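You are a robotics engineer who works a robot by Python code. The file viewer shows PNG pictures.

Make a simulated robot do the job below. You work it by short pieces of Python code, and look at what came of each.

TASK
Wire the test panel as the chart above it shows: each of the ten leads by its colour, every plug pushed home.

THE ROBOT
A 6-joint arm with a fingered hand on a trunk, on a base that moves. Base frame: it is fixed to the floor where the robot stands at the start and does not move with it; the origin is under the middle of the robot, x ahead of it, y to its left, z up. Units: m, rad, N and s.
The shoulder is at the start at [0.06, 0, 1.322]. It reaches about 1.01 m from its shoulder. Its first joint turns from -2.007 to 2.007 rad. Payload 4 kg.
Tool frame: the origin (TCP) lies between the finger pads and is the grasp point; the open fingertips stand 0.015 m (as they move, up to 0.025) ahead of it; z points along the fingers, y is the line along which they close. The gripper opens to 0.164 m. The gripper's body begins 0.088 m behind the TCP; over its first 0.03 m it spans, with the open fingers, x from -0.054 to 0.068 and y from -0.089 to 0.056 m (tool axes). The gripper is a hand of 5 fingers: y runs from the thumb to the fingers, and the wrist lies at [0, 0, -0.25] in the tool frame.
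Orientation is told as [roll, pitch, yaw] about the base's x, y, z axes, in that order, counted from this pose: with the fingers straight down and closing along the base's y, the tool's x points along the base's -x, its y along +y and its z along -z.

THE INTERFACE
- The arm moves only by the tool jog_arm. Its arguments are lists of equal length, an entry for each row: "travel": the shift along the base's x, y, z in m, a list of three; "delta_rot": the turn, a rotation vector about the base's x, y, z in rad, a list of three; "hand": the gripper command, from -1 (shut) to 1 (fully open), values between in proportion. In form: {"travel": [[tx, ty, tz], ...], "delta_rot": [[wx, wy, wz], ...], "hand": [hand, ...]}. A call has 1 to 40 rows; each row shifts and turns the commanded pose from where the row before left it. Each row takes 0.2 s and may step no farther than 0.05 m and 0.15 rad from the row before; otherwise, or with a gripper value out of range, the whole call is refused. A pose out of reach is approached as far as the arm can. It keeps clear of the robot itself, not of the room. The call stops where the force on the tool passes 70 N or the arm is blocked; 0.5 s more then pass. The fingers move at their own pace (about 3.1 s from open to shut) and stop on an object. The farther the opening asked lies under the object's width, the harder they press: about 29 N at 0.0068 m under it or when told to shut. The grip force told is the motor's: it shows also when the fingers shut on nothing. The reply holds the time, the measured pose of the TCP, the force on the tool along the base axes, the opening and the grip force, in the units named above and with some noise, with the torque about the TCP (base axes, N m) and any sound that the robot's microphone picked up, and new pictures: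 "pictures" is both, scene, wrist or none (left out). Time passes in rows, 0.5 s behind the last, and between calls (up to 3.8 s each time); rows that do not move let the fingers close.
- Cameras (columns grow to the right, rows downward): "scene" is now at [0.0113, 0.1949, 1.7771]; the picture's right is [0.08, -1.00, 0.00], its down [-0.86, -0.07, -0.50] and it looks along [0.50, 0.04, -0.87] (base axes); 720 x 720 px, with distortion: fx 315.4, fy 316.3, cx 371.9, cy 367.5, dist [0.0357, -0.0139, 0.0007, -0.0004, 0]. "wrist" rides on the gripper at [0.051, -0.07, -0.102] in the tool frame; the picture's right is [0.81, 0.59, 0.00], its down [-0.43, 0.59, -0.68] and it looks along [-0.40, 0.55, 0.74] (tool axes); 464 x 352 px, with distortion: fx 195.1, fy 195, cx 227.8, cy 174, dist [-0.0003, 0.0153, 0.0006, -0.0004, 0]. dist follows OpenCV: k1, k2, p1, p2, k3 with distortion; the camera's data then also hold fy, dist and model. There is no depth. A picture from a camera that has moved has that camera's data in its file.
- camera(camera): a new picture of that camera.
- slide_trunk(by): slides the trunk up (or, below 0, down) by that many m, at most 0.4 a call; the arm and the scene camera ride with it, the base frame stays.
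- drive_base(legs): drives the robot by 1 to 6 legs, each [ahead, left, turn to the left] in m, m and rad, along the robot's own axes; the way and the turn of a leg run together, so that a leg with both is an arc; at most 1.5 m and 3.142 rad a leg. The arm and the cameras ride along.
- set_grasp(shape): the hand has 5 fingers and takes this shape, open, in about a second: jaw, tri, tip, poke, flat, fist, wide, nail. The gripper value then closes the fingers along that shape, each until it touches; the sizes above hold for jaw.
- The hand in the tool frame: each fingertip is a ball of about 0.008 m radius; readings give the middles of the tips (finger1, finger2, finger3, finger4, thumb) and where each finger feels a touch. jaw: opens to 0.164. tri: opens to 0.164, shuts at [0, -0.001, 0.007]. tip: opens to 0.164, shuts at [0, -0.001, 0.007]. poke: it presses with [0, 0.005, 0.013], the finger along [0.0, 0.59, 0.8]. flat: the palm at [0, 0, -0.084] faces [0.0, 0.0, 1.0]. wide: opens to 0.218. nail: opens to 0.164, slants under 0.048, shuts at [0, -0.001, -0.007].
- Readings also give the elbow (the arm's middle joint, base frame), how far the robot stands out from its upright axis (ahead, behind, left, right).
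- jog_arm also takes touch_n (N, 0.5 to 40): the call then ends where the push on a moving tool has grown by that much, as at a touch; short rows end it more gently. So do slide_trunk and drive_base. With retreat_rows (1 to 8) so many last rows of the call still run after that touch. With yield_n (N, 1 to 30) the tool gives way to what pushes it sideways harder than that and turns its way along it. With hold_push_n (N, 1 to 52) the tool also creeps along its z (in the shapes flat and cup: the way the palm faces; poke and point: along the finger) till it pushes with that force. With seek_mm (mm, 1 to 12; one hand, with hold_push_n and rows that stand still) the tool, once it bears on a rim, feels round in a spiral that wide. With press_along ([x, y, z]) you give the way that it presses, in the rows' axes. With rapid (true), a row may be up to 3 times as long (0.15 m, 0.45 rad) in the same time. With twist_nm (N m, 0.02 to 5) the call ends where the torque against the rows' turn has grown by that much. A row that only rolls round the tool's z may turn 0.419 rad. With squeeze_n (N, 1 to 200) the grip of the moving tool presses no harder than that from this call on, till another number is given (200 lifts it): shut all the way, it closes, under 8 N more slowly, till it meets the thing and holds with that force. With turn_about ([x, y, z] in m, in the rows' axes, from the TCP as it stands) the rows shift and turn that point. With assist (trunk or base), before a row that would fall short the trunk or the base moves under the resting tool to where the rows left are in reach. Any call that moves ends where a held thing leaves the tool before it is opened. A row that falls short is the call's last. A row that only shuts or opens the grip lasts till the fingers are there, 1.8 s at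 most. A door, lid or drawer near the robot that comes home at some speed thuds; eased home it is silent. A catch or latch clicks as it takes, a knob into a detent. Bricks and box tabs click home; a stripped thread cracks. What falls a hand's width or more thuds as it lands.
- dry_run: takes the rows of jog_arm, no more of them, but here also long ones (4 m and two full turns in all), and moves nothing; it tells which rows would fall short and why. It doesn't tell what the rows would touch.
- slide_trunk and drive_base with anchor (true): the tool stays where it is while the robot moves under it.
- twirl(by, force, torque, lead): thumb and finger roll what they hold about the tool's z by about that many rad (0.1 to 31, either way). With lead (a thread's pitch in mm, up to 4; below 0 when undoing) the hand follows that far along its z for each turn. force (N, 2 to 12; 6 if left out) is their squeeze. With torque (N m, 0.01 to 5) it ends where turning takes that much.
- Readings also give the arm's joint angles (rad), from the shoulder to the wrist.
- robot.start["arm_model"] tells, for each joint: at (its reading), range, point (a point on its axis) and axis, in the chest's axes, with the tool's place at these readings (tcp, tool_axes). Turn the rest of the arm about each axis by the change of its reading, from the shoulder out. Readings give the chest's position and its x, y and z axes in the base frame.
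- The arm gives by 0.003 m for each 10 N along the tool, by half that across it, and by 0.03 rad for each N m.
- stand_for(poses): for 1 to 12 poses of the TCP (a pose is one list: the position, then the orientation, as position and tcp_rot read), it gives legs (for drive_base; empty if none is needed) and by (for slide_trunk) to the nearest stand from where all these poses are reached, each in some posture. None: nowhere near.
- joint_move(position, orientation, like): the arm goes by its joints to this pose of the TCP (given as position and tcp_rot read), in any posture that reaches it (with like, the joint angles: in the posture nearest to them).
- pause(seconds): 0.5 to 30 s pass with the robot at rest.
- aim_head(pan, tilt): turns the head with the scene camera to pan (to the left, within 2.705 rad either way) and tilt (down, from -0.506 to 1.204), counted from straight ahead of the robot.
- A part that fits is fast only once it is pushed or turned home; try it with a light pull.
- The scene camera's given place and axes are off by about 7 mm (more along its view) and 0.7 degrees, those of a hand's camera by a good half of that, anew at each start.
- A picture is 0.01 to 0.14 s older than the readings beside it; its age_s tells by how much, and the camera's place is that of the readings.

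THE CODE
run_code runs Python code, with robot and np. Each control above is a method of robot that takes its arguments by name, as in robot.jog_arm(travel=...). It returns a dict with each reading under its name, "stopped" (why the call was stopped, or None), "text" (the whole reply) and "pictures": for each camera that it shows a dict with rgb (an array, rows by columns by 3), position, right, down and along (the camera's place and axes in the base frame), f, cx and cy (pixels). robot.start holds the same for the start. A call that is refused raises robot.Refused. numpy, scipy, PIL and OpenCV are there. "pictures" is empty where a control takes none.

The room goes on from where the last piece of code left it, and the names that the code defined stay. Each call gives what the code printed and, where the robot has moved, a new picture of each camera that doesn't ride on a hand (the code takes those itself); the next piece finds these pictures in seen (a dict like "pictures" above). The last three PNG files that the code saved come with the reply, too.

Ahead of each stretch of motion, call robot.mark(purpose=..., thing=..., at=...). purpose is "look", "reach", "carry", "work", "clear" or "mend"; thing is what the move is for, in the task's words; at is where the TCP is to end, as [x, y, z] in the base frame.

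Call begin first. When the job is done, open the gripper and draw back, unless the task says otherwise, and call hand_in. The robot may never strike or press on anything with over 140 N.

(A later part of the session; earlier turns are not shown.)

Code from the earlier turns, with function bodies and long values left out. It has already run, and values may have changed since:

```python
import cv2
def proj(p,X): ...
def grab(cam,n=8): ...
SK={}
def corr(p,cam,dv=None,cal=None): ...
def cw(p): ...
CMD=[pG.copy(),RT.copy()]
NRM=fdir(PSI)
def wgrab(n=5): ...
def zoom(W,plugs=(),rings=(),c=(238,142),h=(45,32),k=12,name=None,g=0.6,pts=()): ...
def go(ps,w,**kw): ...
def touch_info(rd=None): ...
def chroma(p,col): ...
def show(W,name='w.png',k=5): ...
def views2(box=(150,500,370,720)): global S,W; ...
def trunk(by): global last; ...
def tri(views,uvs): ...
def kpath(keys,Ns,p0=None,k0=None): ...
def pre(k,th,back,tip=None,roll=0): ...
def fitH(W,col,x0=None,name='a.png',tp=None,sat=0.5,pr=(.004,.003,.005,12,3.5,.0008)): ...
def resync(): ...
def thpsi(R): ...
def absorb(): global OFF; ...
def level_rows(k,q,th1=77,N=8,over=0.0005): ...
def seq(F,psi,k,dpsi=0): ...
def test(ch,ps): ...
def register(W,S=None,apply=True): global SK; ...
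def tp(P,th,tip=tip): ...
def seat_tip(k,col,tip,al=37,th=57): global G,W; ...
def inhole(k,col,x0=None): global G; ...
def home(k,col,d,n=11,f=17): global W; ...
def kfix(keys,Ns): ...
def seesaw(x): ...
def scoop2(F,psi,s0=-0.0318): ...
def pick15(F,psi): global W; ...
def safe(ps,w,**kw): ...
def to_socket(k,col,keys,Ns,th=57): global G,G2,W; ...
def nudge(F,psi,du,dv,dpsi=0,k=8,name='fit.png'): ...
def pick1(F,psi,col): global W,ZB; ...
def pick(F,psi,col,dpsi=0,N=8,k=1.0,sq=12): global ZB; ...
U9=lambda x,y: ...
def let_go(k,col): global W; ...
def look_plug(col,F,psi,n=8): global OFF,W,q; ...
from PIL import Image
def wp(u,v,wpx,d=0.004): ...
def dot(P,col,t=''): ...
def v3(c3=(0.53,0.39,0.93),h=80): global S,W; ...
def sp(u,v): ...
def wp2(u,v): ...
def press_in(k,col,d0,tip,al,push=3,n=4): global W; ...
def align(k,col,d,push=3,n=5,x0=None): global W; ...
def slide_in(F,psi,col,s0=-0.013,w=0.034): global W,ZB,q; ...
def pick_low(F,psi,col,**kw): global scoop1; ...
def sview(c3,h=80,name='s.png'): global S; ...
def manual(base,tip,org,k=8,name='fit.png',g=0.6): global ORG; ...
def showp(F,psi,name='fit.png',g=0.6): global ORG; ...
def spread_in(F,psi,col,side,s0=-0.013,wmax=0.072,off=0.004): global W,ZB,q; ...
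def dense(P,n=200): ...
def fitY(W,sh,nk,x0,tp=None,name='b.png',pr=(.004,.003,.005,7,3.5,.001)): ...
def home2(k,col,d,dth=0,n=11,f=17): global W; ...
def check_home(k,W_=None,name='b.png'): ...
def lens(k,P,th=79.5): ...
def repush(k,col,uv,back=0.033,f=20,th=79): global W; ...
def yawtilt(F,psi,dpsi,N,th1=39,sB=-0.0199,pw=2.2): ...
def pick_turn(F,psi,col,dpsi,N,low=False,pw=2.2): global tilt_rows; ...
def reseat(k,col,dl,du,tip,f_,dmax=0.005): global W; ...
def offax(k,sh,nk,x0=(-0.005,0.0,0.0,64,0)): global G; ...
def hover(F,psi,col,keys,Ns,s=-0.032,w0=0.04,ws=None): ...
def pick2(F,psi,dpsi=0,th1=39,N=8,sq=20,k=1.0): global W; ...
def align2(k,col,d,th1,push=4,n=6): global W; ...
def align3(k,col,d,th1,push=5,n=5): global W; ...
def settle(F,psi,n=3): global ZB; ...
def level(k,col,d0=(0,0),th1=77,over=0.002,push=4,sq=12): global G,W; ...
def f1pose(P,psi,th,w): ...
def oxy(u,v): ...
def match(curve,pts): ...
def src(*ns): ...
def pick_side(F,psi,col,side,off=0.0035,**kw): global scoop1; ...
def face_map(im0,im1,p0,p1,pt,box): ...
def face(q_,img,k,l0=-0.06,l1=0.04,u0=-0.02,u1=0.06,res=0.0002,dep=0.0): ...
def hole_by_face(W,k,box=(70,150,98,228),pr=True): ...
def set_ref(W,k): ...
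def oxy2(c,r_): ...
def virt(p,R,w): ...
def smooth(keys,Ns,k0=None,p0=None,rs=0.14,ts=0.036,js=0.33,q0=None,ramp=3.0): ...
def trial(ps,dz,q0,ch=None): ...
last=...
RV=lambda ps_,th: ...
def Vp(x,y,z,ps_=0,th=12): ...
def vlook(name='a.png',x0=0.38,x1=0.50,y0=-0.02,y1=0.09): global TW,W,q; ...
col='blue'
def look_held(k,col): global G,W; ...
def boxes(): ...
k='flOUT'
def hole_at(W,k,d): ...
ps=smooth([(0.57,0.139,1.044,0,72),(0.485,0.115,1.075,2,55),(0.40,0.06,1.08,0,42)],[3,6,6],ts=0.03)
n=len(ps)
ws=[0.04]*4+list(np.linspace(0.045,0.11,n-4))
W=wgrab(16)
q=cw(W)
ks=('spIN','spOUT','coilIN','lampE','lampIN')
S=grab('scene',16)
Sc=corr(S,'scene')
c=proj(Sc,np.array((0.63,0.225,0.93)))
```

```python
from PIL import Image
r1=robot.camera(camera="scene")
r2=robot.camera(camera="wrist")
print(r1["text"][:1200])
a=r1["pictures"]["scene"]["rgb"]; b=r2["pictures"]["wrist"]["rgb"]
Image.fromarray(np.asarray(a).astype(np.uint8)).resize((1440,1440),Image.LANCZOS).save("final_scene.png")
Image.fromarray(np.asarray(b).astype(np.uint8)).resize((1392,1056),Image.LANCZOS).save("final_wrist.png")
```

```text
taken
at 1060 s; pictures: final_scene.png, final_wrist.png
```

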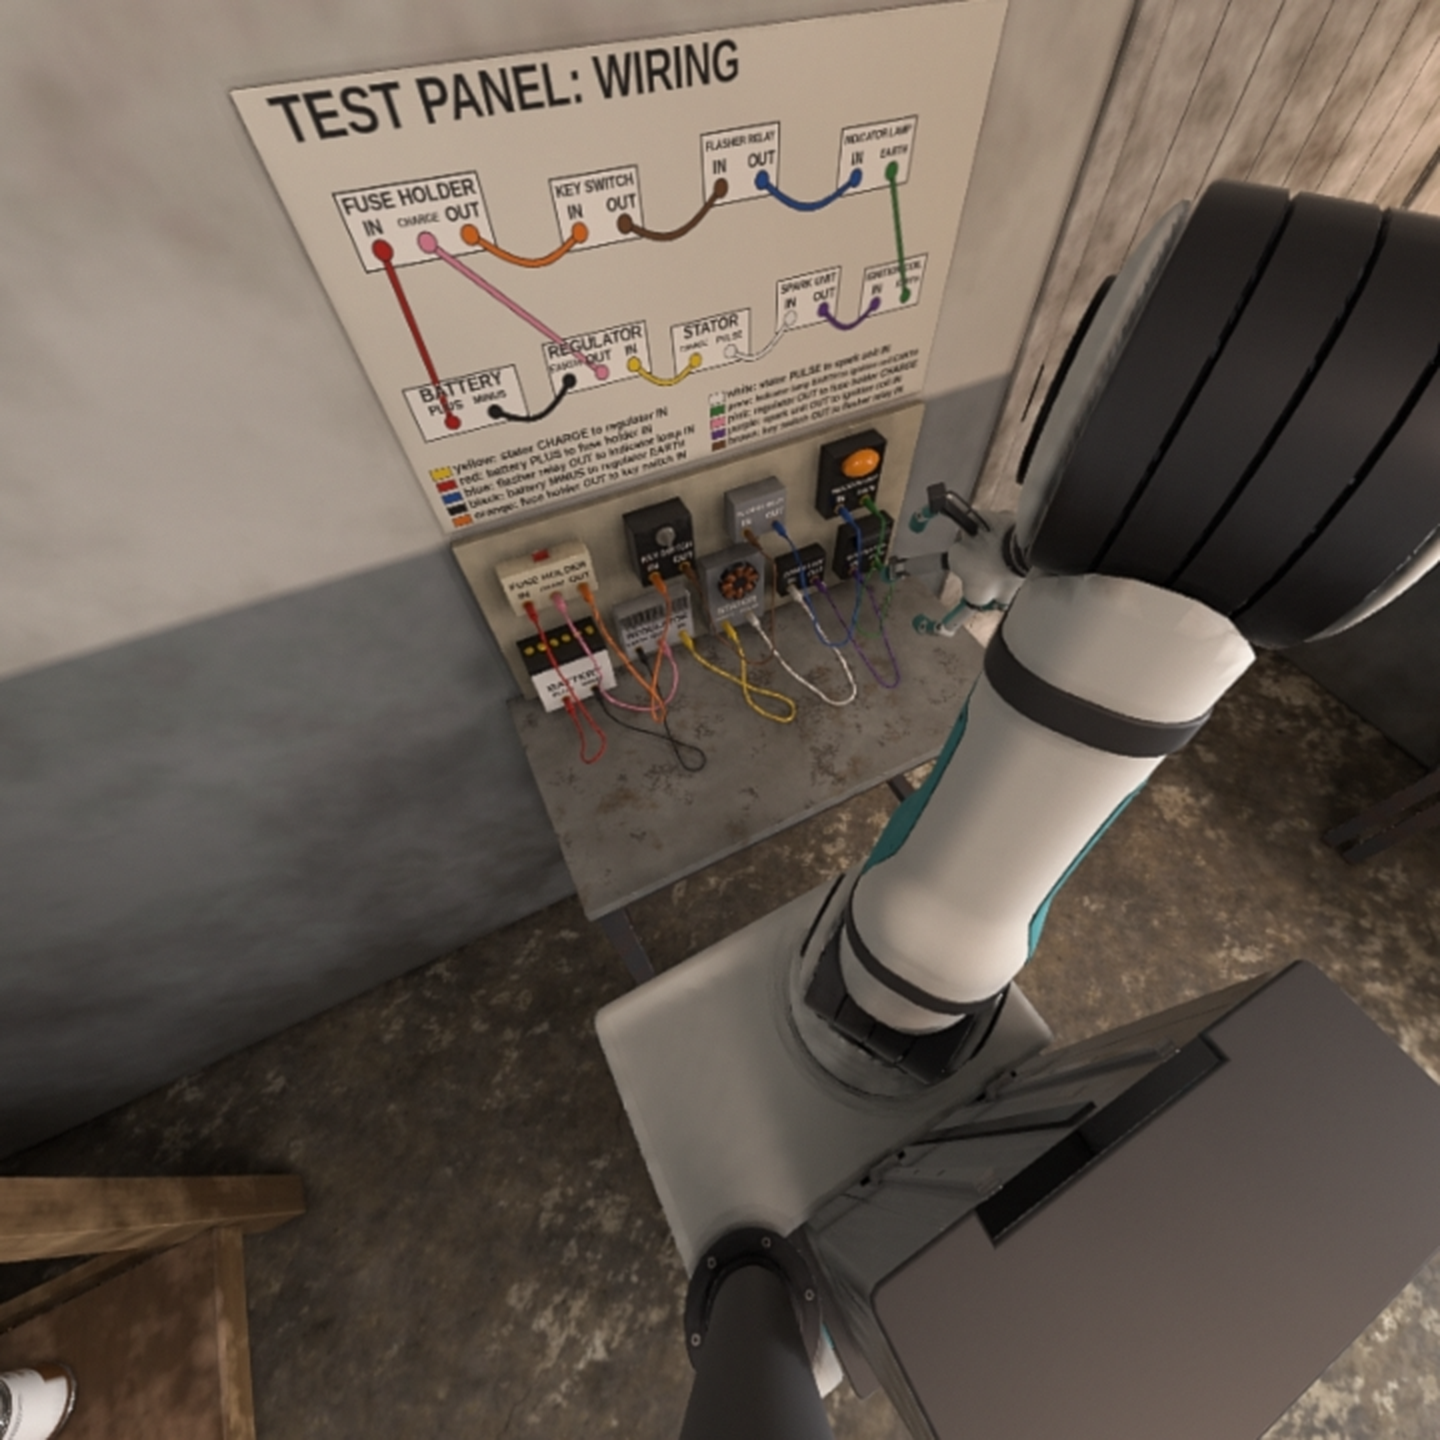

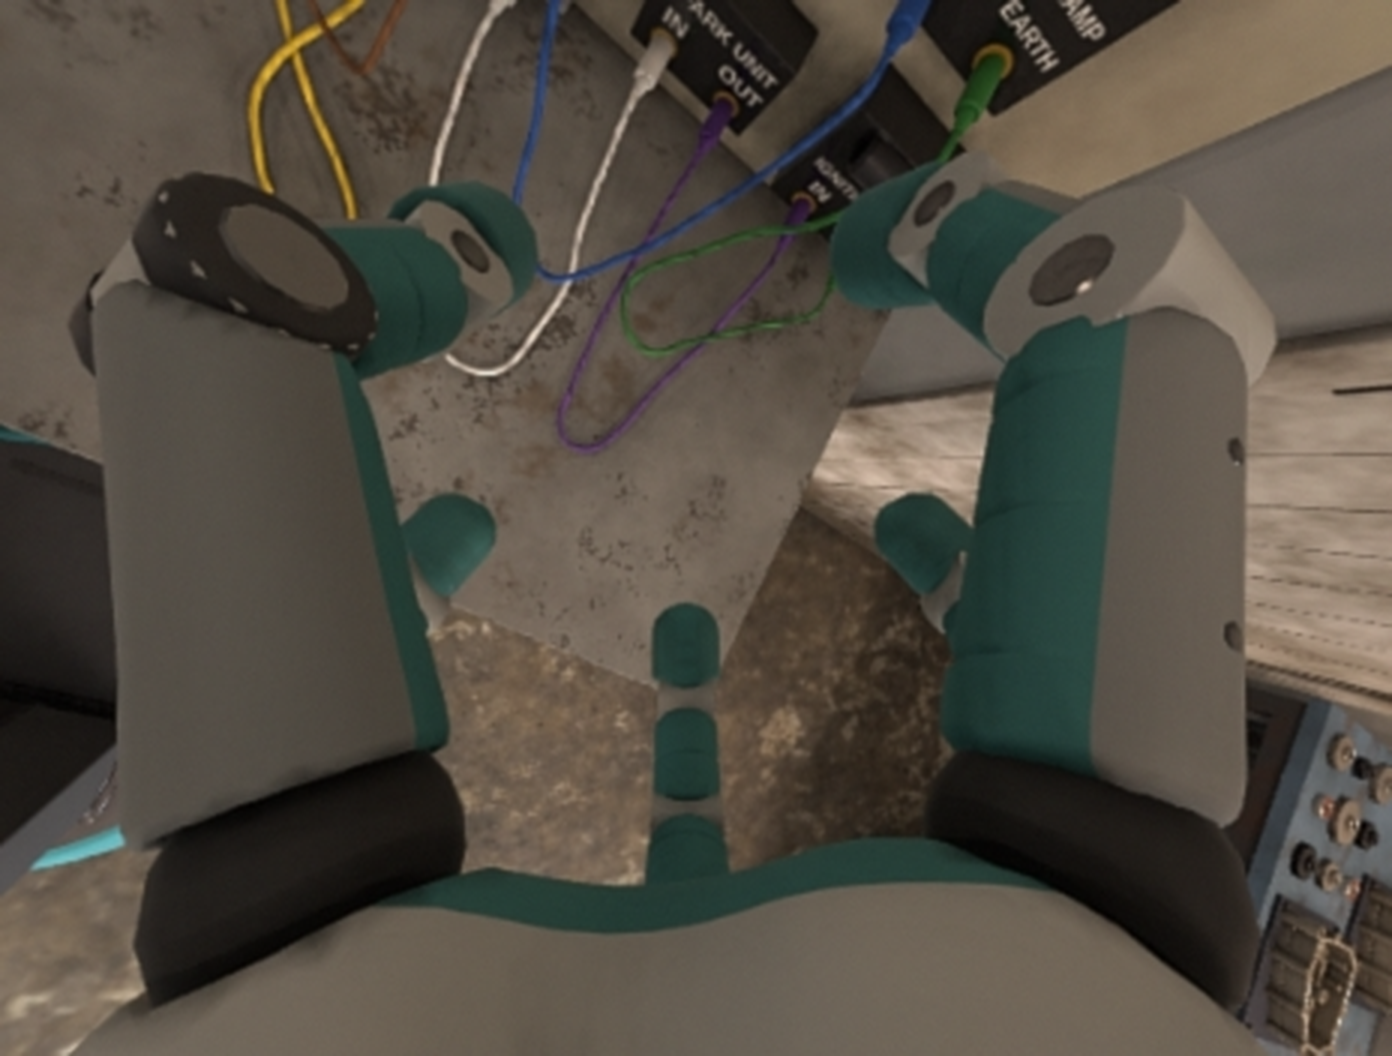

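Request:
hand_in()

```text
Handed in.
```

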